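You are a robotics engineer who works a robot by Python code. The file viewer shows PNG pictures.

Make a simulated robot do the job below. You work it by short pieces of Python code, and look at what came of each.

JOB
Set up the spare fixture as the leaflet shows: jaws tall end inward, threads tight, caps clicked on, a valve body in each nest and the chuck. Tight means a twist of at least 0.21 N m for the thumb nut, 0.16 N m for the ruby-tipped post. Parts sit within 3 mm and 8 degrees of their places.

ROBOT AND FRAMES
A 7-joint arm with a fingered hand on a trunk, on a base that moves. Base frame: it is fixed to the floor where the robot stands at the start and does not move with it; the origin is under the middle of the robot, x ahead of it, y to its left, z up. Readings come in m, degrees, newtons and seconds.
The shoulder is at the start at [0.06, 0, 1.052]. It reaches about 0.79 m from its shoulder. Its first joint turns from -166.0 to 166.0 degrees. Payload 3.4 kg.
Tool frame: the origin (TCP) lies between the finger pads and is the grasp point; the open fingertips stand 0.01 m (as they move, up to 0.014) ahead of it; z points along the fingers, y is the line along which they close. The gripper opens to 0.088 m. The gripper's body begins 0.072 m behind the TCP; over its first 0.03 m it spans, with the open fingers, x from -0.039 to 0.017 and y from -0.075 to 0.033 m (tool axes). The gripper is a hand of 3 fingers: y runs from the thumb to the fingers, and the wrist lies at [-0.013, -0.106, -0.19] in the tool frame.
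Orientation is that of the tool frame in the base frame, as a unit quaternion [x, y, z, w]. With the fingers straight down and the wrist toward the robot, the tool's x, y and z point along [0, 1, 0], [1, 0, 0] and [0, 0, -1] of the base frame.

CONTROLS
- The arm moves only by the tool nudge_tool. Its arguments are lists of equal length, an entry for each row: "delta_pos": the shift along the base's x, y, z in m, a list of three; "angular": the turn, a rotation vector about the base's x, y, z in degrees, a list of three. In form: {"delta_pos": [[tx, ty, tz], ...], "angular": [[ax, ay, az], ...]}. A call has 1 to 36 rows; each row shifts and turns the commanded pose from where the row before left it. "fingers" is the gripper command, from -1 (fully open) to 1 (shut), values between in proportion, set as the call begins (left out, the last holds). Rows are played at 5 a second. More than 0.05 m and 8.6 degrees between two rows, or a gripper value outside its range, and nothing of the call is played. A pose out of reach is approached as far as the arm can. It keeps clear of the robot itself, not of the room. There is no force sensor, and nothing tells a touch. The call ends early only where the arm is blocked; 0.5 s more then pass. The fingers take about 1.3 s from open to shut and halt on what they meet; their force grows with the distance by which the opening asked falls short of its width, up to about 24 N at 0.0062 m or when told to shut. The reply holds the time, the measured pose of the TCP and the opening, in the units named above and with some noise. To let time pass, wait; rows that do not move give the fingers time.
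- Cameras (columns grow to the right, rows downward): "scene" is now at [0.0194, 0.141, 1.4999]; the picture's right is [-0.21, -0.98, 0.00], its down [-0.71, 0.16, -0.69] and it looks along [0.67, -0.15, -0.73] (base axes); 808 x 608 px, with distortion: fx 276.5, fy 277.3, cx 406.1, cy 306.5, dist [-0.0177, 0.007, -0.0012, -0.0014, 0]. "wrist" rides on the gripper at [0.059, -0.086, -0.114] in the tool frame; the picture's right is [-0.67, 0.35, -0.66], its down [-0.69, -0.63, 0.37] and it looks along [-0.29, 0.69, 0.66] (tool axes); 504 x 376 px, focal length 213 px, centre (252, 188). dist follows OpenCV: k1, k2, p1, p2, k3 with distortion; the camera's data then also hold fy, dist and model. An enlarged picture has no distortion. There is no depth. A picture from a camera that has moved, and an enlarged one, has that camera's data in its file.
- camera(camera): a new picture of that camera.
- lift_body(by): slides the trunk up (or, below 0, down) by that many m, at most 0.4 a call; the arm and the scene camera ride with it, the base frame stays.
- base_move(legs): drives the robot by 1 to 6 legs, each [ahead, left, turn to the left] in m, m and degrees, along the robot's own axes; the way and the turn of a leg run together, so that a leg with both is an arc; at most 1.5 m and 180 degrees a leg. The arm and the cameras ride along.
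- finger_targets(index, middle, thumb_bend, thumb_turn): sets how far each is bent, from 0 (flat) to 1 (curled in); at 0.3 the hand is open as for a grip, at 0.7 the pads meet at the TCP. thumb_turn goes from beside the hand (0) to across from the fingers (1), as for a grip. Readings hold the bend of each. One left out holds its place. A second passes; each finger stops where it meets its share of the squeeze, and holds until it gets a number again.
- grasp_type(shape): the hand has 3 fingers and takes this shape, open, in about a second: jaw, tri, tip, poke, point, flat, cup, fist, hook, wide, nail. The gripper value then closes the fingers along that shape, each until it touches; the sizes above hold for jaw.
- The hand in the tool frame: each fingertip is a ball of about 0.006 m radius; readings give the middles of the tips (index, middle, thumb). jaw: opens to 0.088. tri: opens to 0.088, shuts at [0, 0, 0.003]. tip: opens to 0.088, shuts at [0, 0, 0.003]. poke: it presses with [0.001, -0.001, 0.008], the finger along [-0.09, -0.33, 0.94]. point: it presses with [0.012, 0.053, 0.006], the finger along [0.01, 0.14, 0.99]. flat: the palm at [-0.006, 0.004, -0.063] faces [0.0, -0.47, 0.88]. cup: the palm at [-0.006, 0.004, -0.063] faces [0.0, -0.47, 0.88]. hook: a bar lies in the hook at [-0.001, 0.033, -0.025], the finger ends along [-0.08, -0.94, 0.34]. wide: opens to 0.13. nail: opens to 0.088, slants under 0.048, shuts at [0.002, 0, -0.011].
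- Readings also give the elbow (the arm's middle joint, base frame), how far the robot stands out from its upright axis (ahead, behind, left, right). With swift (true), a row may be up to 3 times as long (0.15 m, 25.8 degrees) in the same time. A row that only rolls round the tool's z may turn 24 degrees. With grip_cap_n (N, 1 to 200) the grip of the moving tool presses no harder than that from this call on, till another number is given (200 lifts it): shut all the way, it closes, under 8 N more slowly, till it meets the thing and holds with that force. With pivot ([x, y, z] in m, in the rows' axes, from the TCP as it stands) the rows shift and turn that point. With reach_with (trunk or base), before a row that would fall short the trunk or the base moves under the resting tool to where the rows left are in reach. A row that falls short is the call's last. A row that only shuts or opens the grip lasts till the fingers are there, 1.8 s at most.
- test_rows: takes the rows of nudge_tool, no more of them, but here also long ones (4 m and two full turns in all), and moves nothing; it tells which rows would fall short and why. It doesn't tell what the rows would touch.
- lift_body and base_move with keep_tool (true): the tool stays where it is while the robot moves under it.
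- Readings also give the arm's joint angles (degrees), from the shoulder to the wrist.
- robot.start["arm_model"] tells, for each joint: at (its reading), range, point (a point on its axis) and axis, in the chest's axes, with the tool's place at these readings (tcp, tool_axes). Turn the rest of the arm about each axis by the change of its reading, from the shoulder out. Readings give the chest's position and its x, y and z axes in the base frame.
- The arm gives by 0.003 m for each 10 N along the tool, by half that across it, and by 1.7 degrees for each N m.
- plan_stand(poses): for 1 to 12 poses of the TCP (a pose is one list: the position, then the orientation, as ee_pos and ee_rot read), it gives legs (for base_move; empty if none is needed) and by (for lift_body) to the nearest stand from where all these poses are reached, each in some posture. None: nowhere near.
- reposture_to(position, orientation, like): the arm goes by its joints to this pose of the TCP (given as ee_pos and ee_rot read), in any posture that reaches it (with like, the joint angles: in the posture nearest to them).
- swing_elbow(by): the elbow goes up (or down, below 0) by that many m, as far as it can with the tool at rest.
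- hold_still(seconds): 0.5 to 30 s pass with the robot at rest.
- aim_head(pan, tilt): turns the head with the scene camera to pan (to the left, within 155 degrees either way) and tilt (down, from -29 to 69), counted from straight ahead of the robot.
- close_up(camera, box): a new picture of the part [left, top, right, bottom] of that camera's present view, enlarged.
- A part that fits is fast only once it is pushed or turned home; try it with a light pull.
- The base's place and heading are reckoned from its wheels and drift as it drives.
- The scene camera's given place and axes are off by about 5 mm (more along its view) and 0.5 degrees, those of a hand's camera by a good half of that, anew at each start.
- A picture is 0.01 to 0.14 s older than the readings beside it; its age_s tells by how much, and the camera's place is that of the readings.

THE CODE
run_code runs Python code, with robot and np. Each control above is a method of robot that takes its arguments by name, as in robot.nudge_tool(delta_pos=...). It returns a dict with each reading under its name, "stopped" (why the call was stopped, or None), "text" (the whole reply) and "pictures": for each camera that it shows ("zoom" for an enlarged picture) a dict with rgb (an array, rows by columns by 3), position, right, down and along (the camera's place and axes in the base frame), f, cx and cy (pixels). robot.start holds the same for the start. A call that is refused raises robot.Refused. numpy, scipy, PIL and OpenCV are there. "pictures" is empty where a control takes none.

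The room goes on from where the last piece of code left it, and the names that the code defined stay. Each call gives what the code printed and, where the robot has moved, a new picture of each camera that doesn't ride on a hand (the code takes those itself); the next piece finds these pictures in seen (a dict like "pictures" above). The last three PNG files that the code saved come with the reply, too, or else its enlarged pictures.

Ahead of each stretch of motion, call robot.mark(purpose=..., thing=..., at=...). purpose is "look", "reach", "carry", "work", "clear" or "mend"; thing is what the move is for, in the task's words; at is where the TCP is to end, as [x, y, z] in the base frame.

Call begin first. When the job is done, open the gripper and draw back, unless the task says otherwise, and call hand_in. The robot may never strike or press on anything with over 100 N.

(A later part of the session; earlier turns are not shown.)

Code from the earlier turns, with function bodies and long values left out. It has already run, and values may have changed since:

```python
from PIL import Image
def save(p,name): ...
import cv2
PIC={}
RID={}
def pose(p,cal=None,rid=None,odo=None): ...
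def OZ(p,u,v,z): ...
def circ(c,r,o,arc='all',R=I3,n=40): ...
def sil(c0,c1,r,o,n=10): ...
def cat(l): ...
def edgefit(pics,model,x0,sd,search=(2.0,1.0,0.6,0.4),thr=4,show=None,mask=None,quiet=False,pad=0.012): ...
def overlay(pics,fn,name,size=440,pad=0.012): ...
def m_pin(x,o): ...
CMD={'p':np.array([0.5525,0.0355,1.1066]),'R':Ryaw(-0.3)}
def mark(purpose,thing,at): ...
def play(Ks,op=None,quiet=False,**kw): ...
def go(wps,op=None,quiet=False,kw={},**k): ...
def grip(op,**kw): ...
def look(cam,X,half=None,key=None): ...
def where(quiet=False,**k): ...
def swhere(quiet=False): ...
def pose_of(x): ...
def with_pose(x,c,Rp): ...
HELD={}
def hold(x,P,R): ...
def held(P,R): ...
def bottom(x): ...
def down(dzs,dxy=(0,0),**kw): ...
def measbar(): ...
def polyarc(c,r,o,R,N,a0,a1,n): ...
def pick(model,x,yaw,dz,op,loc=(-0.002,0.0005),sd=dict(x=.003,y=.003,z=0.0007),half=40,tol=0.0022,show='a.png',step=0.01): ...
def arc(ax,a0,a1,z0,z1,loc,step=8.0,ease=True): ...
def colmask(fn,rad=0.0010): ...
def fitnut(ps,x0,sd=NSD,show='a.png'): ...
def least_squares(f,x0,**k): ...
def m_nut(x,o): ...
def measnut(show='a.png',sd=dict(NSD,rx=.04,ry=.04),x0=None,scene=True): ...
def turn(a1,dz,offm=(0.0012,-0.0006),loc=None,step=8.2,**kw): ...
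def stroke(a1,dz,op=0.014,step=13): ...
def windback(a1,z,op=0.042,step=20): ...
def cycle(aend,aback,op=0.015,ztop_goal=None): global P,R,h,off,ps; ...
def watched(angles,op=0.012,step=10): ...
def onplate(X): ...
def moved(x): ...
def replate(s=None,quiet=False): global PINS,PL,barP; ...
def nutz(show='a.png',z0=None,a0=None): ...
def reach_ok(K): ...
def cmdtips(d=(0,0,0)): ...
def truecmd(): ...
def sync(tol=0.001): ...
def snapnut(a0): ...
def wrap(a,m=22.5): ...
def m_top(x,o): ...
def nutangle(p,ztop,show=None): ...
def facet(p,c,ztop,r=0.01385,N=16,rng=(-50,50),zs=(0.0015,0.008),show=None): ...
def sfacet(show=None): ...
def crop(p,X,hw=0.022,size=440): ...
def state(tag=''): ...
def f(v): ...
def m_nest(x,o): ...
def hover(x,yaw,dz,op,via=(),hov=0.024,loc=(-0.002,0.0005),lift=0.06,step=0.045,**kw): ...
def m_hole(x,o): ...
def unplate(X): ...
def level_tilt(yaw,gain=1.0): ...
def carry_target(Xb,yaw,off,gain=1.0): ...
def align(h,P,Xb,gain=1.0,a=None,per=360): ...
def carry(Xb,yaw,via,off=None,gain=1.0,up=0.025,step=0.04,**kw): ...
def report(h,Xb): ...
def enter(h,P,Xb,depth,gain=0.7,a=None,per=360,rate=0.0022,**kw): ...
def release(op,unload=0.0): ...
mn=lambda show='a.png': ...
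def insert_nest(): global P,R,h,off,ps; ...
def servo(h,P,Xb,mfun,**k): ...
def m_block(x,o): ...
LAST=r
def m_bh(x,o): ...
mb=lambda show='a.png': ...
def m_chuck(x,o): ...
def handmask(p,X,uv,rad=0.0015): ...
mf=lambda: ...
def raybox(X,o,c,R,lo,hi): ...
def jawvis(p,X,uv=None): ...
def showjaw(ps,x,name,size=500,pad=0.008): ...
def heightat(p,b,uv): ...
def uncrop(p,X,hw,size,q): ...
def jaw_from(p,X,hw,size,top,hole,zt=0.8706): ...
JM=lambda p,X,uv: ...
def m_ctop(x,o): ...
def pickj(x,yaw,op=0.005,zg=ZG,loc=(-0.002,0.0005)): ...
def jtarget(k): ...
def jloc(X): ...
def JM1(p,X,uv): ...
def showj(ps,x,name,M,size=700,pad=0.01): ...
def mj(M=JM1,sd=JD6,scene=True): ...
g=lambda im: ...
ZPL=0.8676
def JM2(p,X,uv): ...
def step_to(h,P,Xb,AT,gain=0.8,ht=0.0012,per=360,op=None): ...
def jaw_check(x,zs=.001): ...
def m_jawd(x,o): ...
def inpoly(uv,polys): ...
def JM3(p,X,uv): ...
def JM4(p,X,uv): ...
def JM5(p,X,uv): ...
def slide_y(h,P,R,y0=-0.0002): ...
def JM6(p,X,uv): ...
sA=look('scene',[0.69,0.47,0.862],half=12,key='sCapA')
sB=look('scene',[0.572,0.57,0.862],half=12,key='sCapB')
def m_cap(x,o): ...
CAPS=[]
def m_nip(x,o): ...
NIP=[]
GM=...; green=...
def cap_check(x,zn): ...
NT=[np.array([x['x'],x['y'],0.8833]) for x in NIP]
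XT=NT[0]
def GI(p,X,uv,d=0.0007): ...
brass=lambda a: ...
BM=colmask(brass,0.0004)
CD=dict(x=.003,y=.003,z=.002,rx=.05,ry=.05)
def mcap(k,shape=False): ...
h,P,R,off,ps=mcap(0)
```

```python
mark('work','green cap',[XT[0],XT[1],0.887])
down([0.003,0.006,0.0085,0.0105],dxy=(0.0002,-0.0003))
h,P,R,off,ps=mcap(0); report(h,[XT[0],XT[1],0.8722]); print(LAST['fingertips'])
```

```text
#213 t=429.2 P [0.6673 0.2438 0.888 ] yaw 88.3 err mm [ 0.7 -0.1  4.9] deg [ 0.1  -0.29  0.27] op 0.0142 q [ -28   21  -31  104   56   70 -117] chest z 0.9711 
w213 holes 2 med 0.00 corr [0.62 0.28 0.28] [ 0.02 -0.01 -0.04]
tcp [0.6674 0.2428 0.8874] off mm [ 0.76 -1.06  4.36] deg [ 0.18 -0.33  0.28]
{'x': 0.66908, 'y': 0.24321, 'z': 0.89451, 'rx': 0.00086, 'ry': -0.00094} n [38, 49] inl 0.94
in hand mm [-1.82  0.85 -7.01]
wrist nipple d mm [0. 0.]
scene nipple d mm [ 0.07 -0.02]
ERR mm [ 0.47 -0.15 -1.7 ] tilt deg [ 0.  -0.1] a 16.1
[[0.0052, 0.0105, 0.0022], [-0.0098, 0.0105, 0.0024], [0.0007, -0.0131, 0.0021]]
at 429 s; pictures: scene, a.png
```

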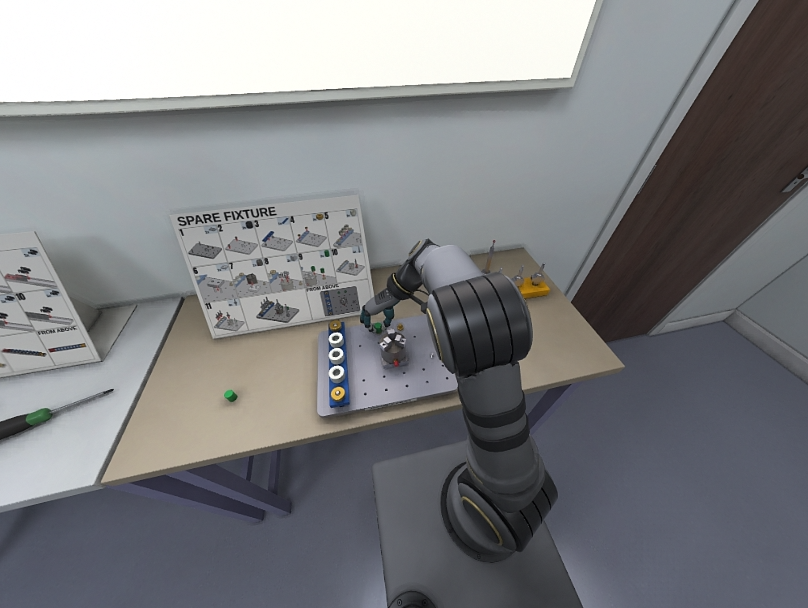

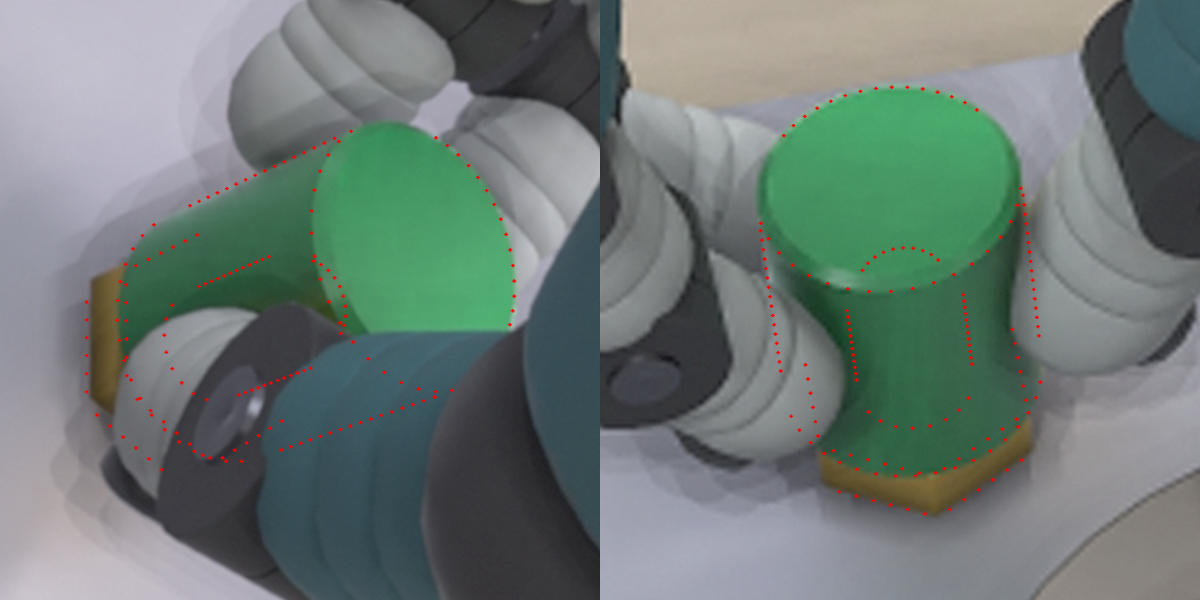

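```python
for p,x in((sA,CAPS[0]),(sB,CAPS[1])):
    a=edgefit([p],m_cap,dict(x,ch=0.00033,h=0.0206),dict(x=.002,y=.002,z=1e-6,r=.0003,h=.001,ch=.0003),search=(1,.6,.4,.3),mask=GI)
sc=look('scene',[XT[0],XT[1],0.88],half=8); save(sc,'b.png')
a=edgefit([sc],m_cap,dict(h,x=XT[0],y=XT[1],rx=0,ry=0),dict(x=1e-6,y=.001,z=.002,r=.0003,h=.001,ch=.0003),search=(1,.6,.4,.3),mask=GI)
pw=look('wrist',[XT[0],XT[1],0.875],half=31.5); Image.fromarray(g(cv2.resize(pw['rgb'],None,fx=2,fy=2,interpolation=cv2.INTER_CUBIC))).save('c.png')
```

```text
{'x': 0.68933, 'y': 0.47669, 'z': 0.8721, 'r': 0.00886, 'h': 0.0211, 'ch': -6e-05} n [67] inl 0.85
{'x': 0.57362, 'y': 0.57773, 'z': 0.8721, 'r': 0.00878, 'h': 0.02047, 'ch': -0.0006} n [81] inl 0.89
{'x': 0.66958, 'y': 0.24312, 'z': 0.89368, 'r': 0.00892, 'h': 0.02045, 'ch': 0.00017} n [48] inl 0.96
at 429 s; pictures: b.png, c.png
```

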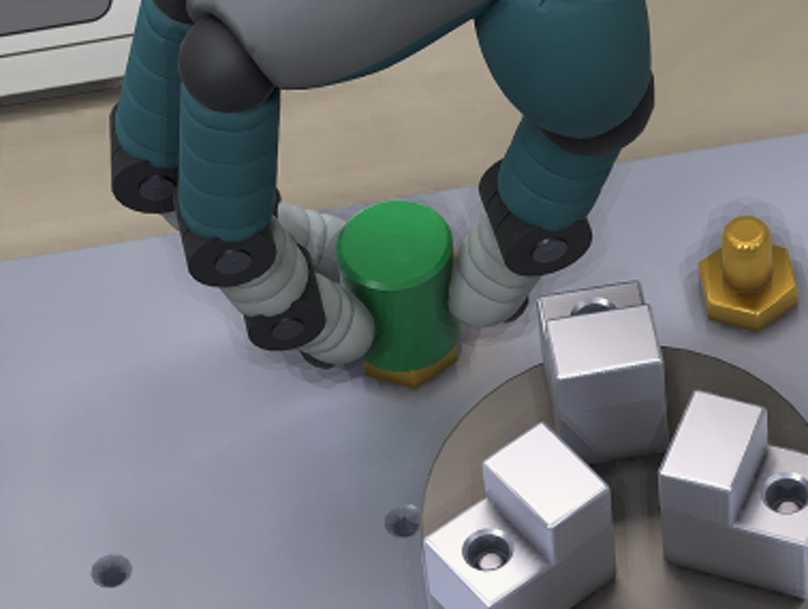

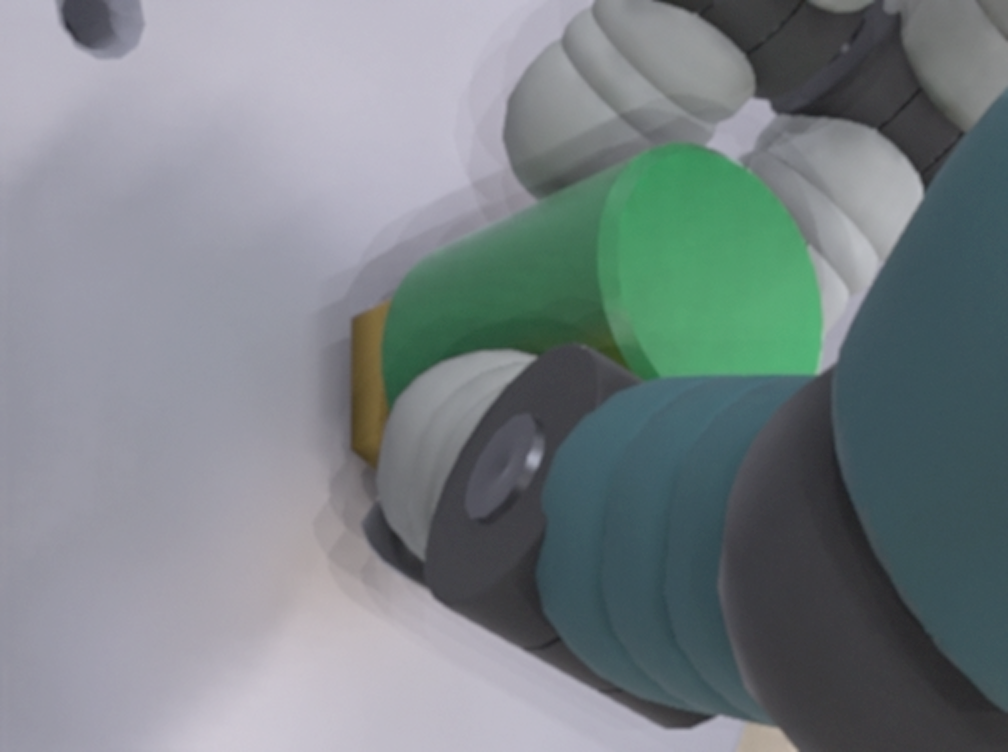

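```python
down([-0.004,-0.0075])
h,P,R,off,ps=mcap(0); report(h,[XT[0],XT[1],0.8722]); print(LAST['fingertips'])
```

```text
#214 t=430.3 P [0.6673 0.2436 0.89  ] yaw 88.2 err mm [ 0.7 -0.3 -0.6] deg [-0.05 -0.08  0.16] op 0.012 q [ -28   20  -31  104   55   70 -116] chest z 0.9731 
w214 holes 2 med 0.00 corr [ 0.27 -0.44 -0.68] [-0.03 -0.02 -0.01]
tcp [0.6671 0.2426 0.8896] off mm [ 0.52 -1.32 -0.93] deg [-0.02 -0.13  0.24]
{'x': 0.6691, 'y': 0.24322, 'z': 0.8945, 'rx': -0.00121, 'ry': 5e-05} n [34, 48] inl 0.94
in hand mm [-2.01  0.98 -4.79]
wrist nipple d mm [0.22 0.12]
scene nipple d mm [0.06 0.01]
ERR mm [ 0.48 -0.11 -1.7 ] tilt deg [-0.1  0. ] a 16.1
[[0.0049, 0.01, 0.0024], [-0.0095, 0.0111, 0.0025], [0.0007, -0.012, 0.0027]]
at 430 s; pictures: scene, a.png
```

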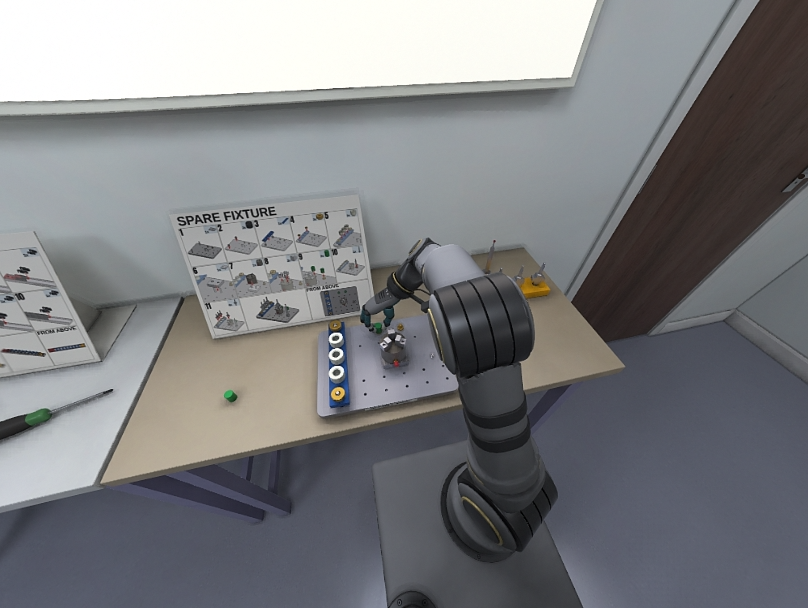

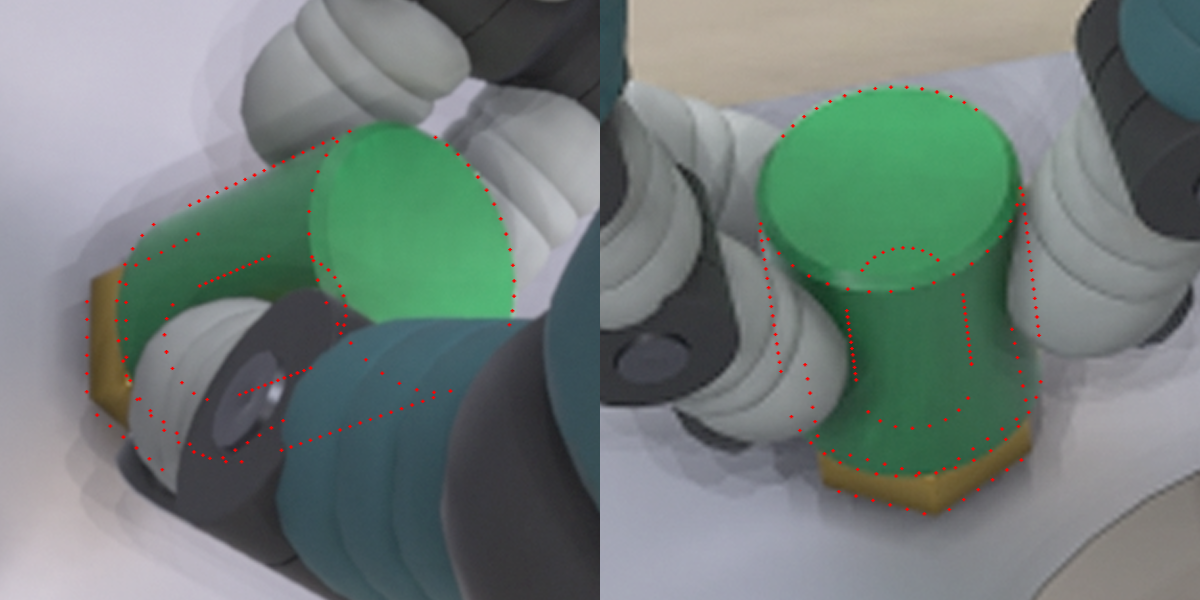

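```python
down([-0.0022])
h,P,R,off,ps=mcap(0); report(h,[XT[0],XT[1],0.8722]); print(LAST['fingertips'])
```

```text
#215 t=431.1 P [0.6669 0.2425 0.8922] yaw 88.1 err mm [ 0.3 -1.4 -0.6] deg [ 0.08 -0.17  0.05] op 0.0118 q [ -28   20  -31  104   55   70 -116] chest z 0.9731 
w215 holes 2 med 0.01 corr [ 1.18 -0.18  0.66] [-0.   -0.03  0.05]
tcp [0.6676 0.2428 0.8914] off mm [ 1.04 -1.05 -1.36] deg [ 0.11 -0.07  0.28]
{'x': 0.66909, 'y': 0.24318, 'z': 0.89449, 'rx': -0.0007, 'ry': 0.00027} n [31, 51] inl 0.93
in hand mm [-1.47  0.57 -3.03]
wrist nipple d mm [ 0.26 -0.03]
scene nipple d mm [0.04 0.05]
ERR mm [ 0.49 -0.09 -1.69] tilt deg [-0.  0.] a 16.1
[[0.005, 0.0115, 0.0025], [-0.0095, 0.0111, 0.0025], [0.0014, -0.0128, 0.0029]]
at 431 s; pictures: scene, a.png
```

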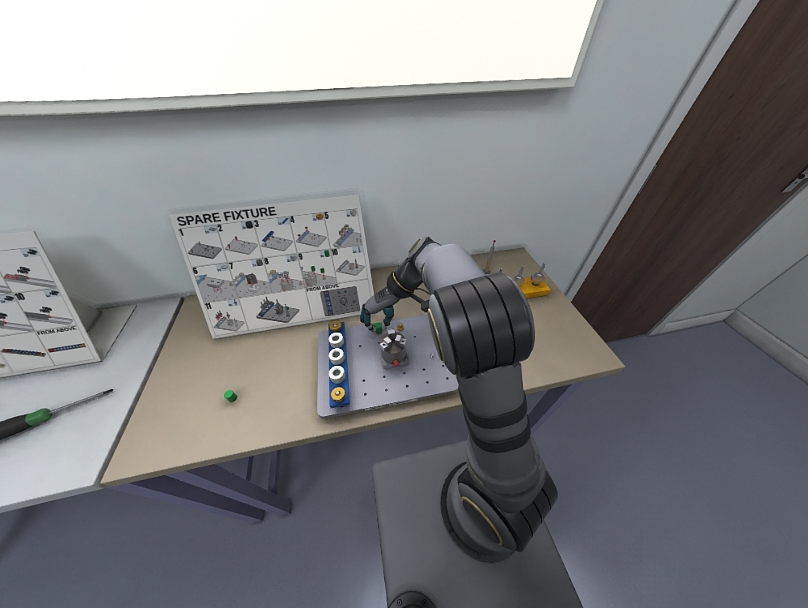

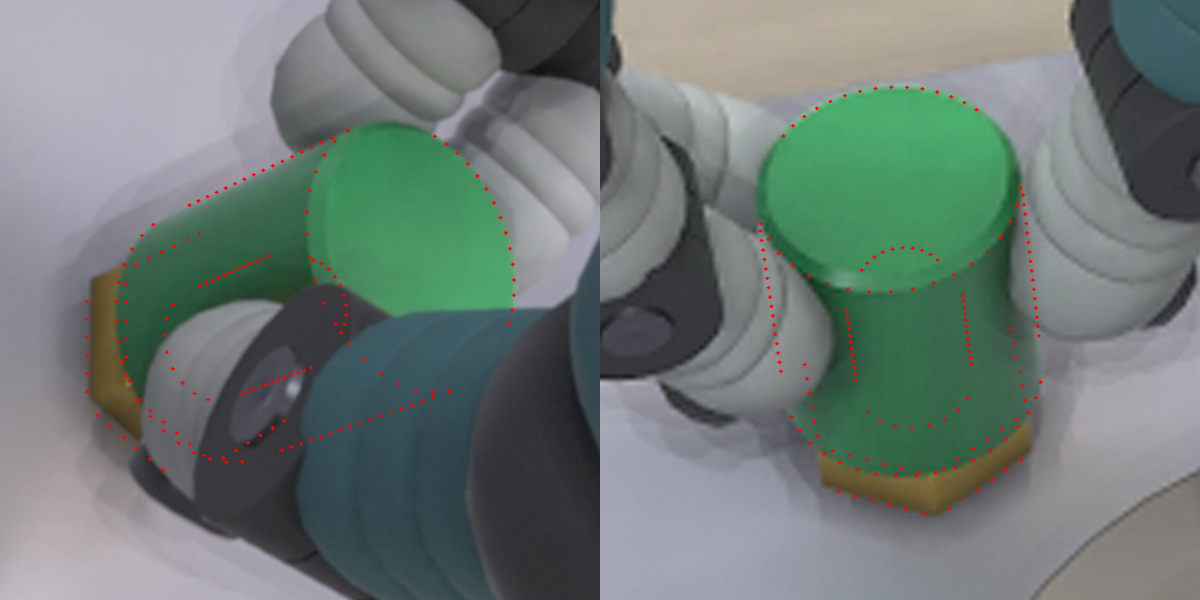

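```python
CAPFIT=dict(h)
mark('clear','green cap',[XT[0],XT[1],0.94])
release(0.036,unload=-0.001)
cB=dict(CAPS[1]); 
mark('reach','green cap',[cB['x'],cB['y'],0.866])
p0=CMD['p'].copy()
tg=hover(cB,76,0.866-cB['z'],None,via=[(p0+[0,0.004,0.048],CMD['yaw'],np.zeros(2)),([0.64,0.40,0.945],82,np.zeros(2))],hov=0.022,loc=(-0.001,0.0005),lift=0.055)
if tg is not None:
    P,R,off=where(); pw=look('wrist',[cB['x'],cB['y'],0.862],half=36)
    x2=edgefit([pw],m_cap,cB,dict(x=.003,y=.003,z=.0001),search=(3,2,1,.5),mask=GM); overlay([pw],lambda o:m_cap(x2,o)[0],'a.png',pad=.015)
    l=R.T@(pose_of(x2)[0]-P); print(l*1e3)
```

```text
#216 t=432.2 P [0.6663 0.2436 0.8934] yaw 88.1 err mm [-0.3 -0.3  1.6] deg [ 0.1  -0.29  0.04] op 0.0279 q [ -28   20  -31  104   55   70 -116] chest z 0.9732 
#217 t=435.4 P [0.5734 0.5786 0.8889] yaw 76.1 err mm [ 0.8 -0.8  1.2] deg [0.34 0.02 0.15] op 0.034 q [-66  30 -19  88  43  36 -54] chest z 0.9717 
no holes w217
tcp [0.5731 0.5779 0.8886] off mm [ 0.57 -1.55  0.85] deg [ 0.34 -0.02  0.14]
{'x': 0.57563, 'y': 0.57979, 'z': 0.87163} n [79] inl 0.65
[-2.0141  2.3805 16.9374]
at 435 s; pictures: scene, a.png
```

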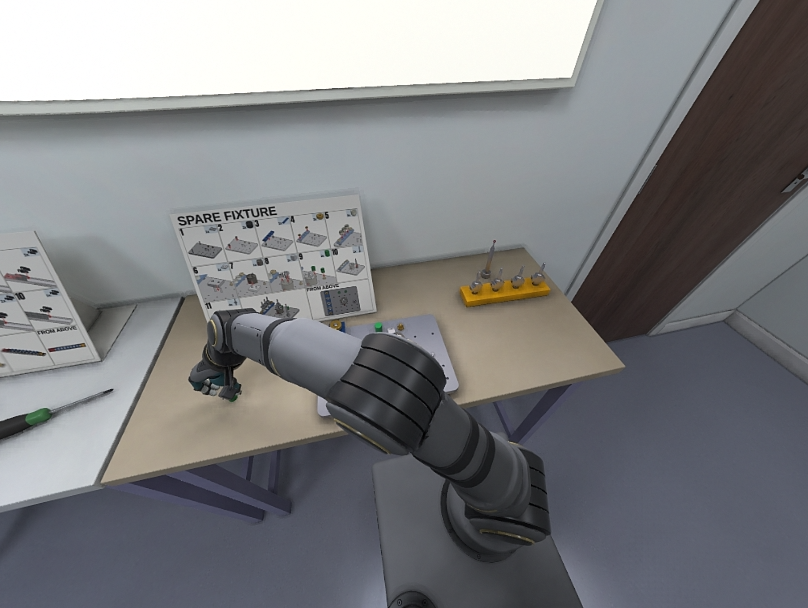

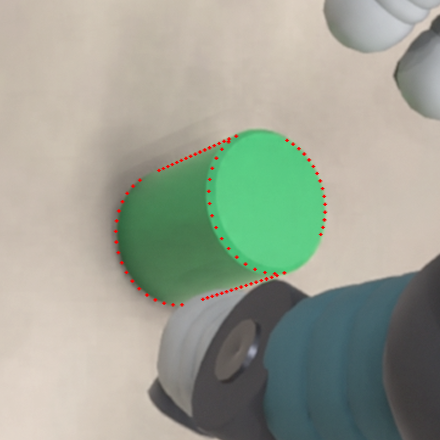

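```python
go([(np.array([CMD['p'][0]+0.0006,CMD['p'][1]+0.0002,0.8660]),CMD['yaw'])],step=0.01)
x2,l=cap_check(cB,-0.006)
ok=False
if -0.0032<l[0]<0.0012 and abs(l[1]-0.001)<0.0025:
    grip(0.011); print(LAST['fingertips'])
    P,R,off=where(True); p=look('wrist',P,half=31.5)
    x0=with_pose(CAPFIT,P+R@np.array([-0.0019,0.0016,-0.0055]),np.eye(3))
    h=edgefit([p],m_cap,x0,dict(x=.003,y=.003,z=.0002,rx=.01,ry=.01),search=(2,1,.5),mask=GM); h=slide_y(h,P,R,0.0015); hold(h,P,R); overlay([p],lambda o:m_cap(h,o)[0],'b.png',pad=.012,size=600)
    ok=0.011<LAST['opening']<0.016 and abs(HELD['c'][0]+0.002)<0.002
if ok:
    XT=NT[1]; mark('carry','green cap',[XT[0],XT[1],0.889])
    p0=CMD['p'].copy(); h=dict(h,rx=-0.03,ry=0.0); hold(h,P,R)
    tg=carry(XT+[0,0,0.0055],88,[(p0+[0.004,-0.012,0.05],CMD['yaw']+1),([0.635,0.41,0.948],80),([0.672,0.29,0.948],84)],gain=0.8,up=0.028,step=0.045)
    if tg is not None:
        h,P,R,off,ps=mcap(1); report(h,XT); print(LAST['fingertips'])
```

```text
#218 t=436.6 P [0.5735 0.5786 0.8681] yaw 76.1 err mm [ 0.4 -1.   2.1] deg [0.34 0.02 0.15] op 0.034 q [-64  31 -17  89  45  33 -56] chest z 0.9717 
no holes w218
tcp [0.5732 0.5782 0.8677] off mm [ 0.04 -1.38  1.73] deg [ 0.35 -0.    0.26]
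{'x': 0.57428, 'y': 0.57929, 'z': 0.87152} n [70] inl 0.71
loc [ 0.3843 -0.4473 -6.    ]
#219 t=438.3 P [0.5736 0.5785 0.868 ] yaw 76.1 err mm [ 0.5 -1.1  2. ] deg [0.34 0.02 0.15] op 0.0117 q [-64  31 -17  89  45  33 -56] chest z 0.9717 
[[0.0052, 0.0125, 0.0032], [-0.0089, 0.0118, 0.0032], [0.0016, -0.0123, 0.0023]]
{'x': 0.57479, 'y': 0.57915, 'z': 0.87132, 'rx': -0.00652, 'ry': -0.00096} n [50] inl 0.96
in hand mm [-1.32  1.5  -3.6 ]
in hand mm [-1.32  1.5  -3.6 ]
#220 t=442.2 P [0.6651 0.187  0.9063] yaw 88.3 err mm [-0.9 -0.9  0.8] deg [ 0.19 -0.06  0.29] op 0.011 q [ -23   20  -34  101   51   78 -118] chest z 0.9718 
w220 holes 7 med 0.03 corr [ 1.65  0.03 -0.69] [-0.    0.01 -0.05]
tcp [0.6656 0.1863 0.9076] off mm [-0.42 -1.52  2.13] deg [0.13 0.05 0.22]
{'x': 0.66744, 'y': 0.1876, 'z': 0.91113, 'rx': 0.01085, 'ry': 0.03058} n [38, 52] inl 0.96
in hand mm [-1.8   1.47 -3.5 ]
wrist nipple d mm [-0.1   0.51]
scene nipple d mm [-0.01  0.11]
ERR mm [ 1.61  0.19 -7.23] tilt deg [0.6 1.8] a 12.0
[[0.0052, 0.0125, 0.0032], [-0.0089, 0.0118, 0.0032], [0.0016, -0.0123, 0.0023]]
at 442 s; pictures: scene, b.png, a.png
```

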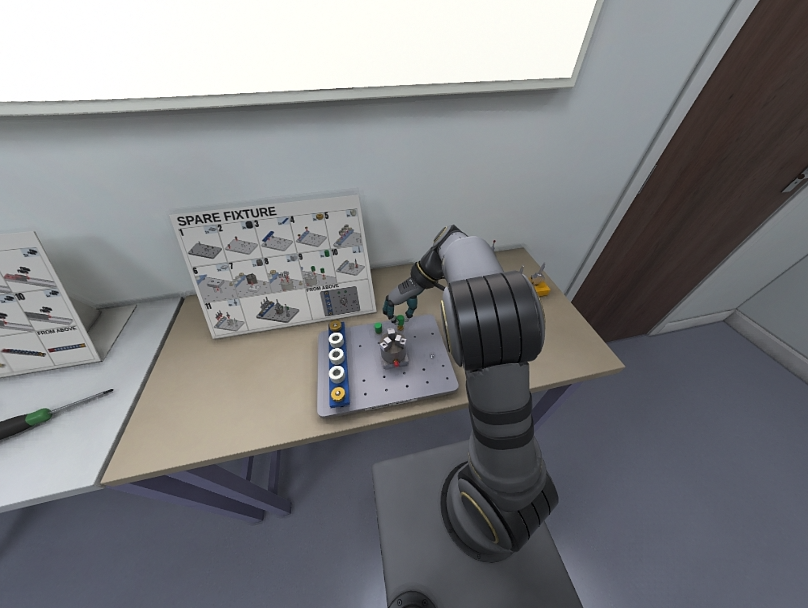

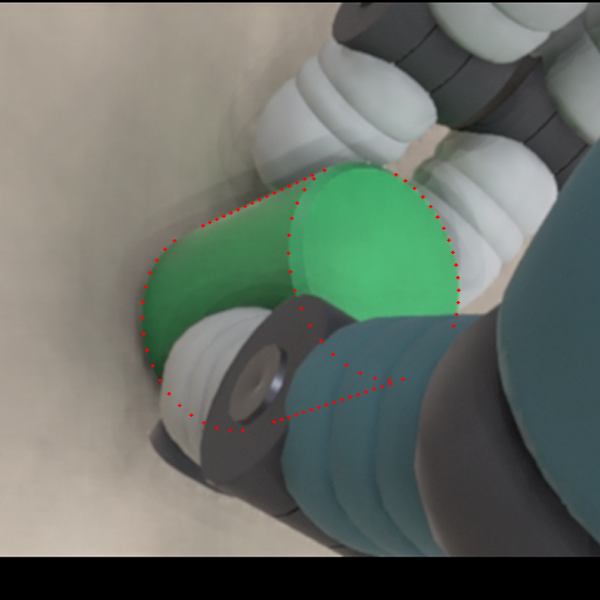

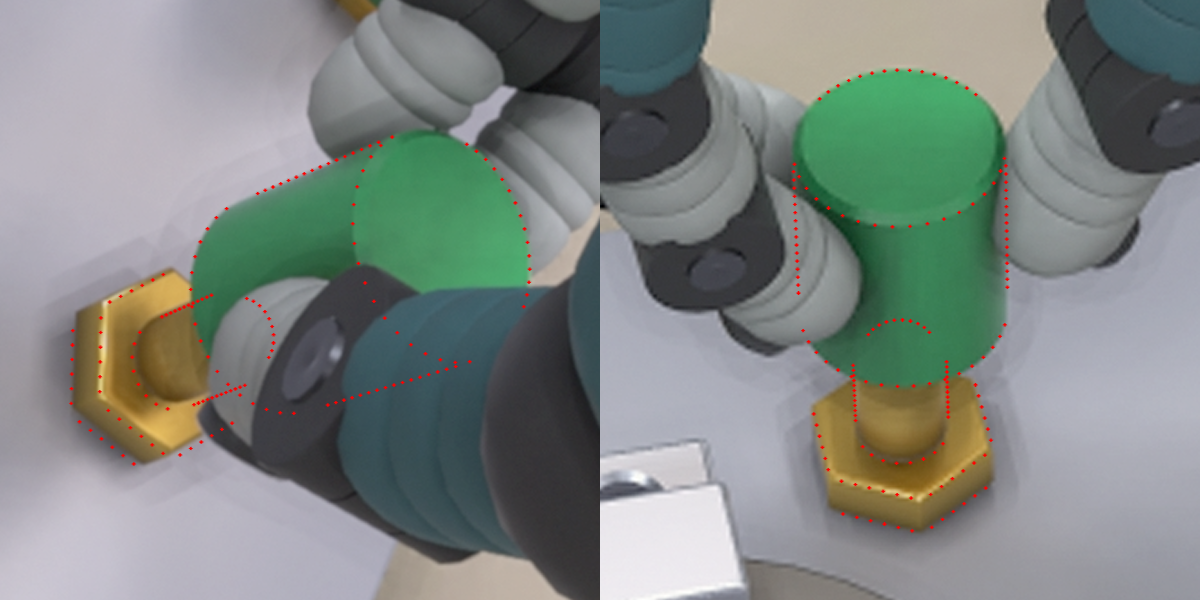

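```python
XT=NT[1]+[-0.00048,0.0001,0]
p,y,t=align(h,P,XT+[0,0,0.0026],0.7,None,360); e=XT-bottom(h); p[:2]-=0.3*e[:2]
play(np.array([np.r_[(p+CMD['p'])/2,y,t],np.r_[p,y,t]]))
h,P,R,off,ps=mcap(1); e=report(h,XT)
```

```text
align d mm [ 0.76  0.42 -4.65] tilt [-0.43 -1.23] dyaw 0.00
#221 t=443.3 P [0.6656 0.1874 0.9034] yaw 88.1 err mm [-0.8 -0.7  2.6] deg [0.33 0.08 0.05] op 0.0127 q [ -23   20  -34  102   51   76 -119] chest z 0.9718 
w221 holes 7 med 0.03 corr [ 0.85 -0.66 -0.77] [-0.05  0.01  0.06]
tcp [0.6672 0.1869 0.903 ] off mm [ 0.74 -1.21  2.13] deg [0.27 0.02 0.18]
{'x': 0.66893, 'y': 0.18804, 'z': 0.90672, 'rx': 0.02508, 'ry': -0.02723} n [36, 52] inl 0.97
in hand mm [-1.78  1.26 -3.71]
wrist nipple d mm [-0.07  0.51]
scene nipple d mm [-0.03  0.11]
ERR mm [-1.54 -0.44 -2.83] tilt deg [ 1.4 -1.6] a 11.9
at 443 s; pictures: scene, a.png
```

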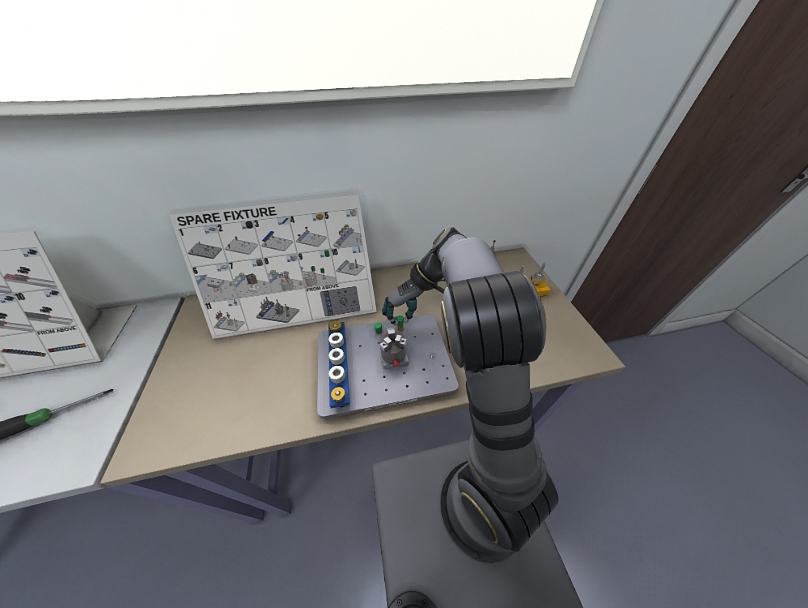

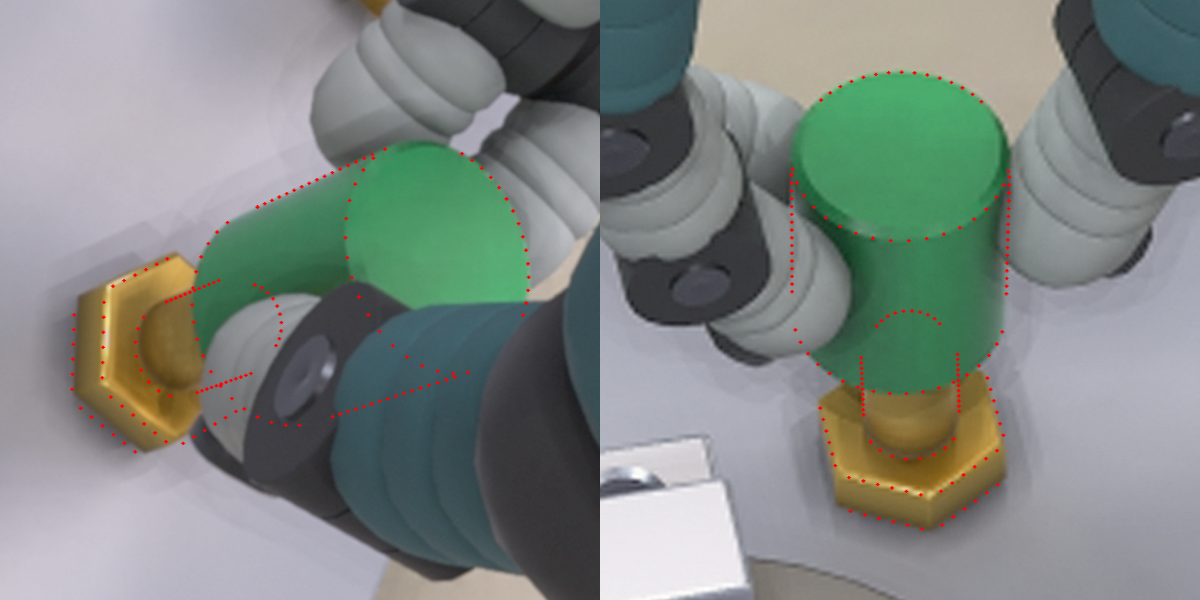

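```python
CMD['tilt']=CMD['tilt']+np.array([-0.7,0.9])
down([0.0004,0.0015,0.004,0.007],dxy=(-0.0008,-0.0002))
h,P,R,off,ps=mcap(1); e=report(h,XT); print(LAST['fingertips'])
```

```text
#222 t=444.7 P [0.6663 0.1884 0.8946] yaw 88.1 err mm [0.7 0.5 0.8] deg [0.29 0.22 0.07] op 0.0128 q [ -23   21  -34  102   51   75 -119] chest z 0.9718 
w222 holes 7 med 0.04 corr [ 1.29 -0.14 -1.07] [0.01 0.03 0.05]
tcp [0.6667 0.1868 0.8948] off mm [ 1.03 -1.17  1.01] deg [0.26 0.17 0.19]
{'x': 0.66913, 'y': 0.18788, 'z': 0.89858, 'rx': 8e-05, 'ry': 0.05088} n [38, 52] inl 0.93
in hand mm [-2.42  1.23 -3.74]
wrist nipple d mm [-0.16  0.54]
scene nipple d mm [-0.02  0.15]
ERR mm [-0.14  0.24  5.3 ] tilt deg [0.  2.9] a 11.9
[[0.0052, 0.0125, 0.0032], [-0.0089, 0.0125, 0.0038], [0.0001, -0.0115, 0.0025]]
at 445 s; pictures: scene, a.png
```

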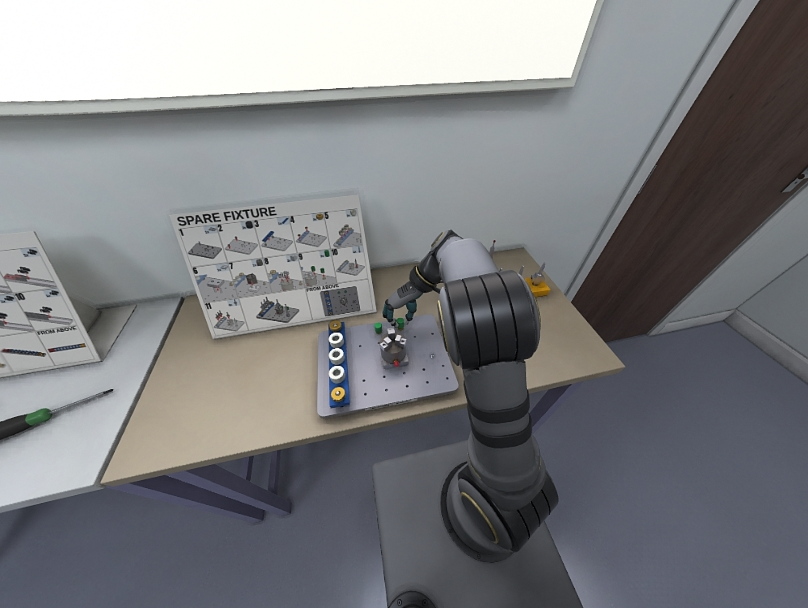

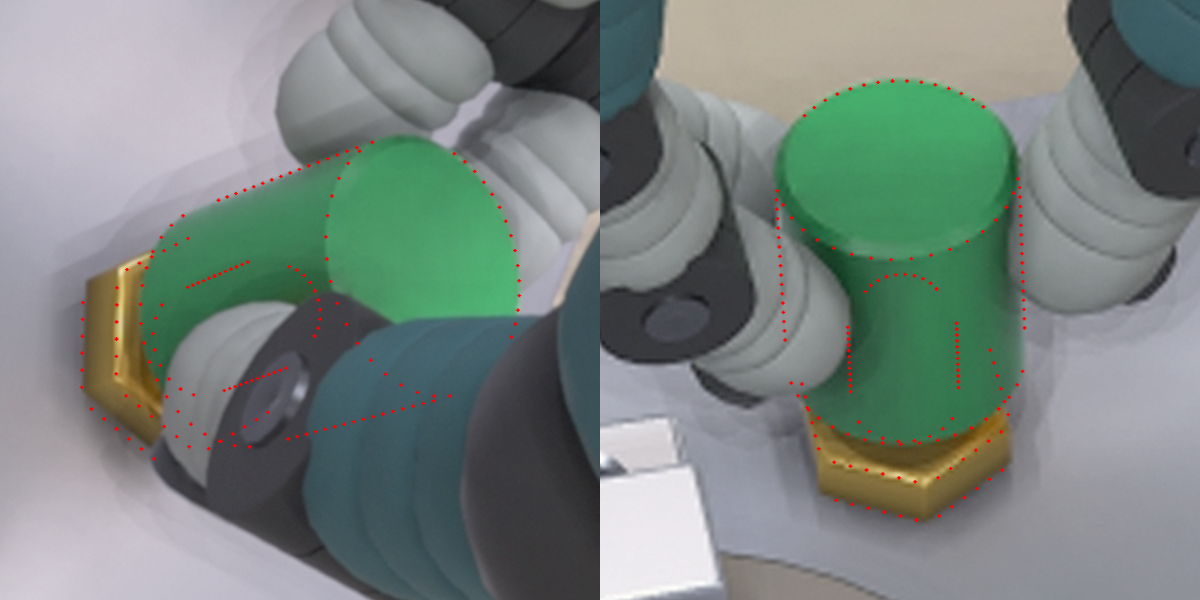

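```python
mark('work','green cap',[XT[0],XT[1],0.888])
down([0.003,0.006,0.0085,0.0105],dxy=(-0.0006,0.0001))
h,P,R,off,ps=mcap(1); e=report(h,[XT[0],XT[1],0.8722]); print(LAST['fingertips'])
```

```text
#223 t=446.1 P [0.6658 0.1874 0.8891] yaw 88.1 err mm [ 0.8 -0.6  5.8] deg [ 0.33 -0.    0.07] op 0.012 q [ -23   22  -34  103   52   75 -120] chest z 0.9718 
w223 holes 7 med 0.05 corr [ 0.88 -0.91 -1.05] [-0.09  0.08 -0.06]
tcp [0.6663 0.1872 0.8886] off mm [ 1.3  -0.88  5.24] deg [ 0.32 -0.03  0.23]
{'x': 0.66802, 'y': 0.18813, 'z': 0.89444, 'rx': 0.001, 'ry': -0.00229} n [38, 49] inl 0.95
in hand mm [-1.66  1.11 -5.86]
wrist nipple d mm [0.11 0.06]
scene nipple d mm [0.12 0.02]
ERR mm [-0.12 -0.04 -1.63] tilt deg [ 0.1 -0.1] a 12.0
[[0.0051, 0.0105, 0.0031], [-0.0089, 0.0125, 0.0038], [0.0005, -0.0122, 0.0023]]
at 446 s; pictures: scene, a.png
```

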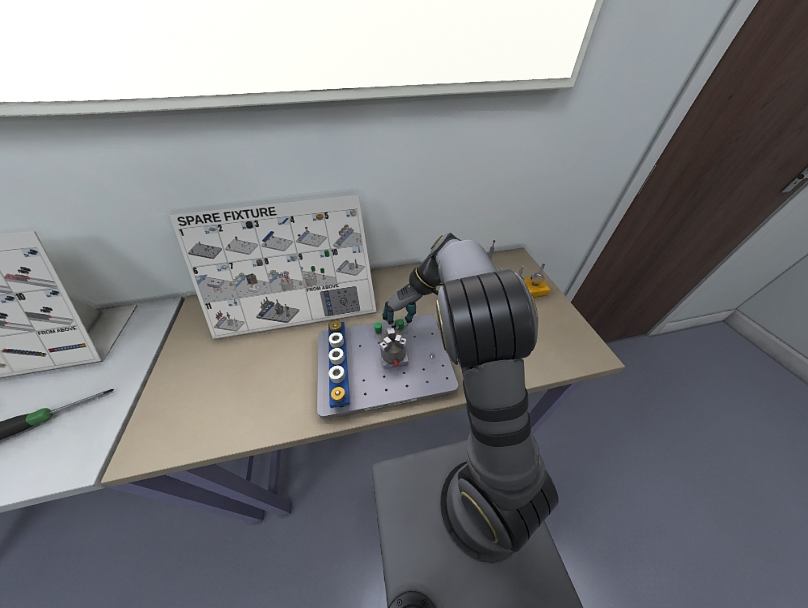

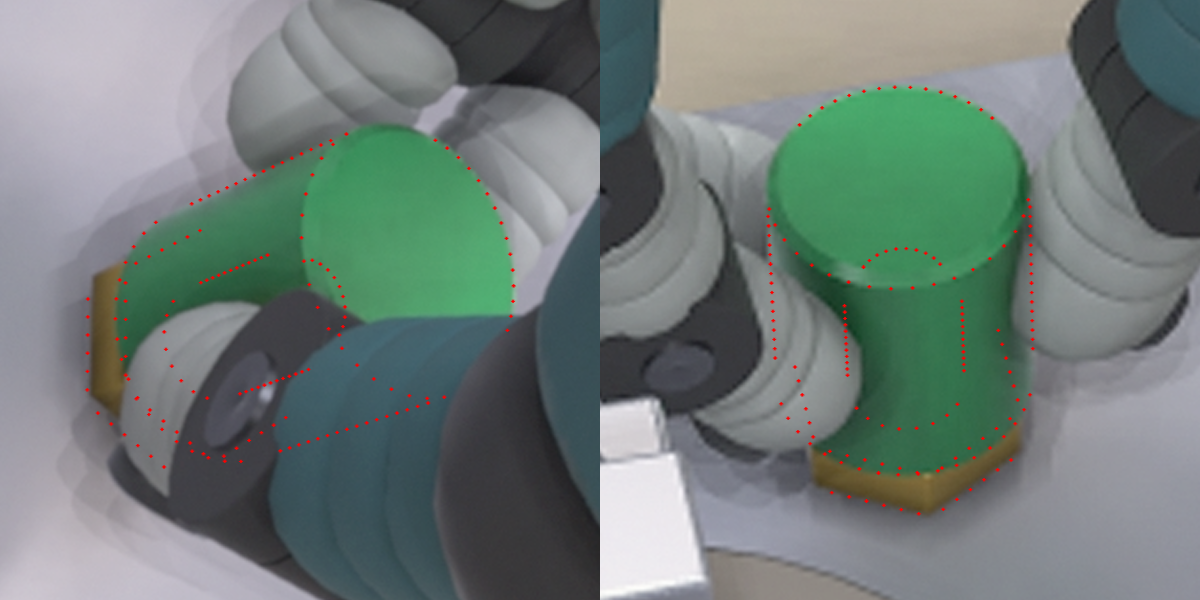

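```python
down([-0.004,-0.008,-0.0102])
h,P,R,off,ps=mcap(1); e=report(h,[XT[0],XT[1],0.8722]); print(LAST['fingertips'])
Image.fromarray(np.hstack([crop(PIC['sV151'],[0.824,-0.1153,0.91],0.085,700),crop(PIC['wP151'],[0.824,-0.1153,0.91],0.085,700)])).save('b.png'); save(PIC['sS165'],'c.png')
```

```text
#224 t=447.4 P [0.6651 0.1868 0.8928] yaw 88.2 err mm [ 0.1 -1.2 -0.7] deg [0.2  0.09 0.18] op 0.0107 q [ -23   21  -34  102   51   75 -119] chest z 0.9717 
w224 holes 7 med 0.05 corr [ 0.5  -0.03  0.32] [ 0.07  0.01 -0.05]
tcp [0.6666 0.1866 0.8926] off mm [ 1.54 -1.42 -0.91] deg [0.26 0.18 0.2 ]
{'x': 0.66805, 'y': 0.18819, 'z': 0.8944, 'rx': -0.00114, 'ry': -0.00163} n [33, 52] inl 0.94
in hand mm [-1.42  1.64 -1.77]
wrist nipple d mm [0.17 0.07]
scene nipple d mm [0.11 0.05]
ERR mm [-0.14 -0.06 -1.59] tilt deg [-0.1 -0.1] a 12.0
[[0.0052, 0.0125, 0.0024], [-0.0102, 0.0119, 0.0042], [0.0004, -0.0122, 0.0036]]
at 447 s; pictures: scene, a.png, b.png, c.png
```

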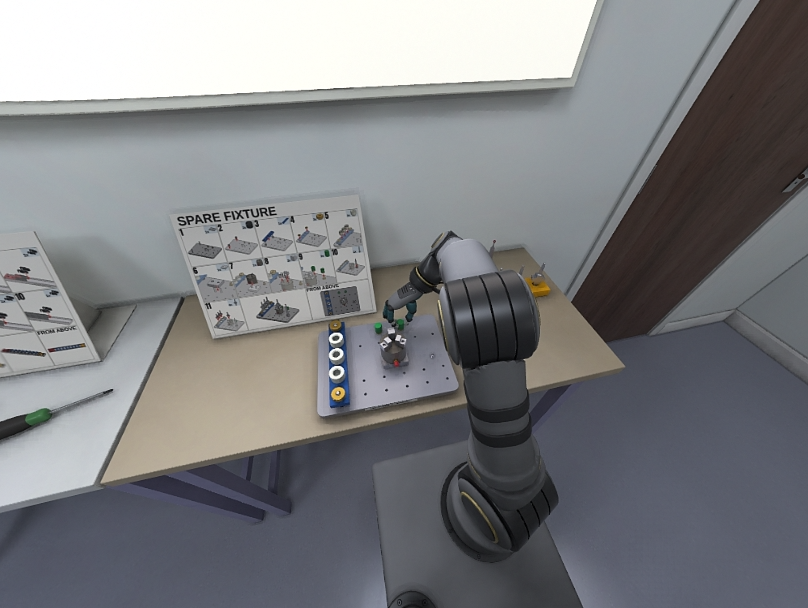

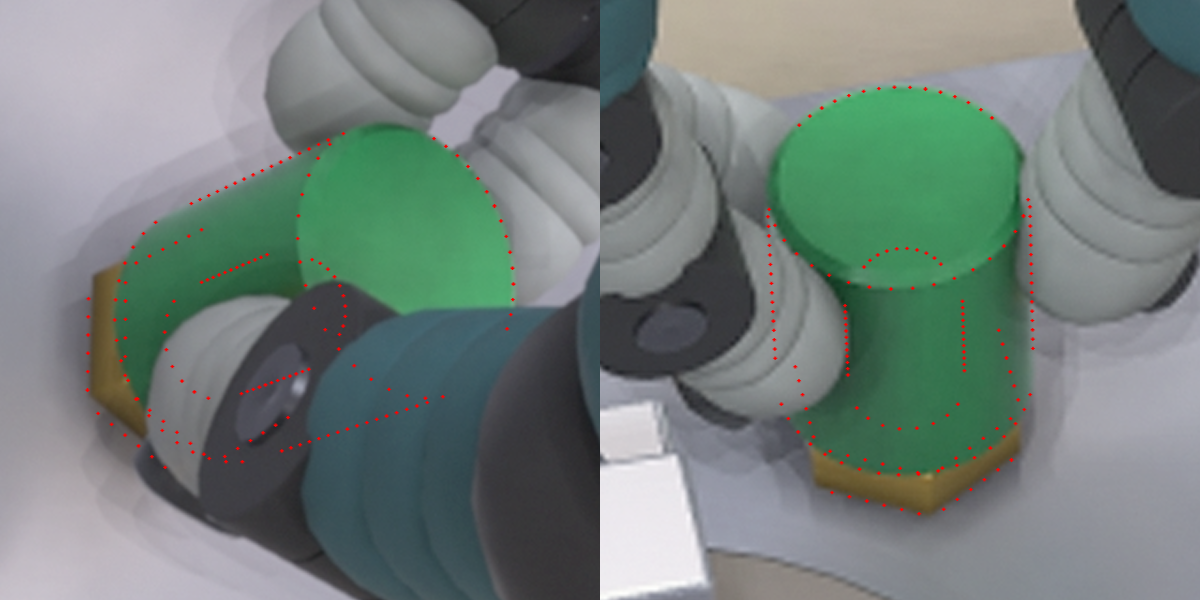

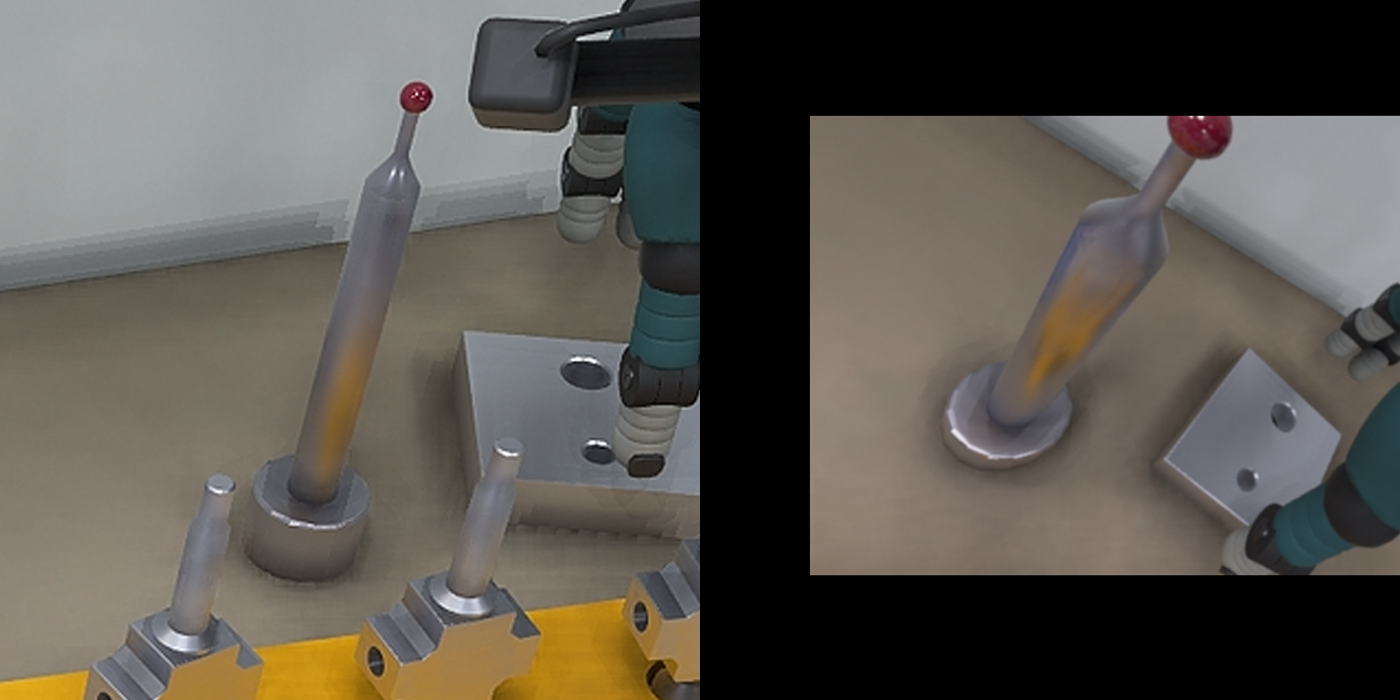

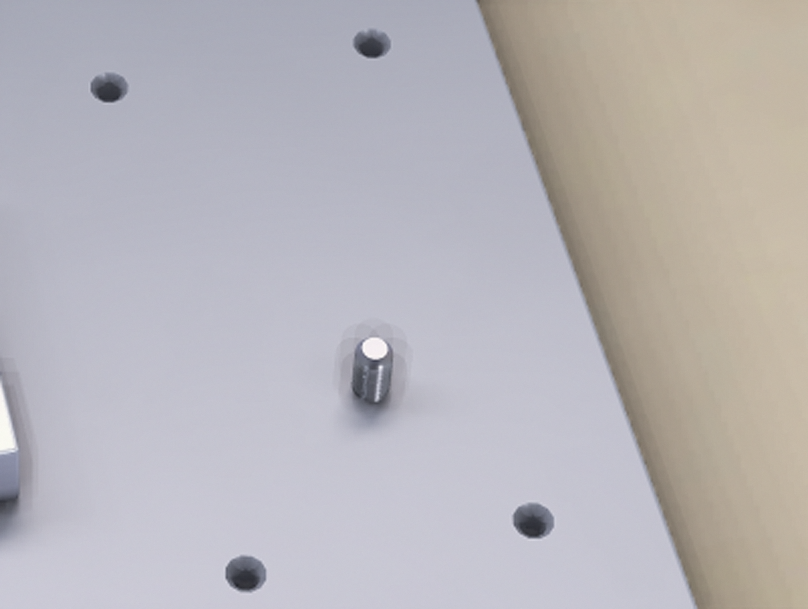

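```python
def m_post(x,o):
    # origin: ruby centre; h: down to the underside
    c,R=pose_of(x); z=R[:,2]; b=c-z*x['h']; d=(o-c)/np.linalg.norm(o-c); e1=np.cross(d,z); e1/=np.linalg.norm(e1); Rs=np.stack([e1,np.cross(d,e1),d],1)
    a=np.radians(np.linspace(-60,240,24)); ball=(c+np.stack([np.cos(a),np.sin(a),0*a],1)@Rs.T*x['rr'],np.stack([-np.sin(a),np.cos(a),0*a],1)@Rs.T)
    t=b+z*x['hb']
    return cat([ball,sil(t+z*0.004,b+z*x['hs'],x['rs'],o,36),circ(t,x['rb'],o,(-120,120),R,64),sil(b,t,x['rb'],o,8),circ(b,x['rb'],o,(-80,80),R,48),circ(t,x['rs'],o,(-70,70),R,16)])
pv=PIC['sV151']; pp=PIC['wP151']; print(pv['rid'],pv['rid'] in RID, pp['rid'],pp['rid'] in RID)
PO=dict(x=0.824,y=-0.1153,z=0.977,h=0.127,rr=0.0033,rs=0.006,hs=0.098,rb=0.014,hb=0.018)
def mm(x,o): return m_post(dict(x,h=x['z']-0.85),o)
PO=edgefit([pv],mm,PO,dict(x=.002,y=.002,z=.002,rr=.0005,rs=.0005,rb=.001,hb=.002),search=(2.5,1.5,1,.6),thr=2.5); PO['h']=PO['z']-0.85
overlay([pv,pp],lambda o:m_post(PO,o)[0],'a.png',size=760,pad=.008)
pS=PIC['sS165']; t=OZ(pS,374,348,0.8785); STUD=dict(x=t[0],y=t[1],z=0.8785,zb=ZPL,r=0.003,ch=0.0009)
STUD=edgefit([pS],m_pin,STUD,dict(x=.002,y=.002,z=.002,r=.0004),search=(2,1,.5,.3)); 
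ws=[PIC[k] for k in('w166','w169','w170','w186','w187')]
overlay([pS]+ws,lambda o:m_pin(STUD,o)[0],'b.png',pad=.006)
```

```text
s151 True w151 False
{'x': 0.82496, 'y': -0.11552, 'z': 0.97732, 'rr': 0.00328, 'rs': 0.00588, 'rb': 0.01329, 'hb': 0.01822} n [167] inl 0.80
{'x': 0.56919, 'y': 0.13303, 'z': 0.87825, 'r': 0.00294} n [64] inl 0.94
at 447 s; pictures: a.png, b.png
```

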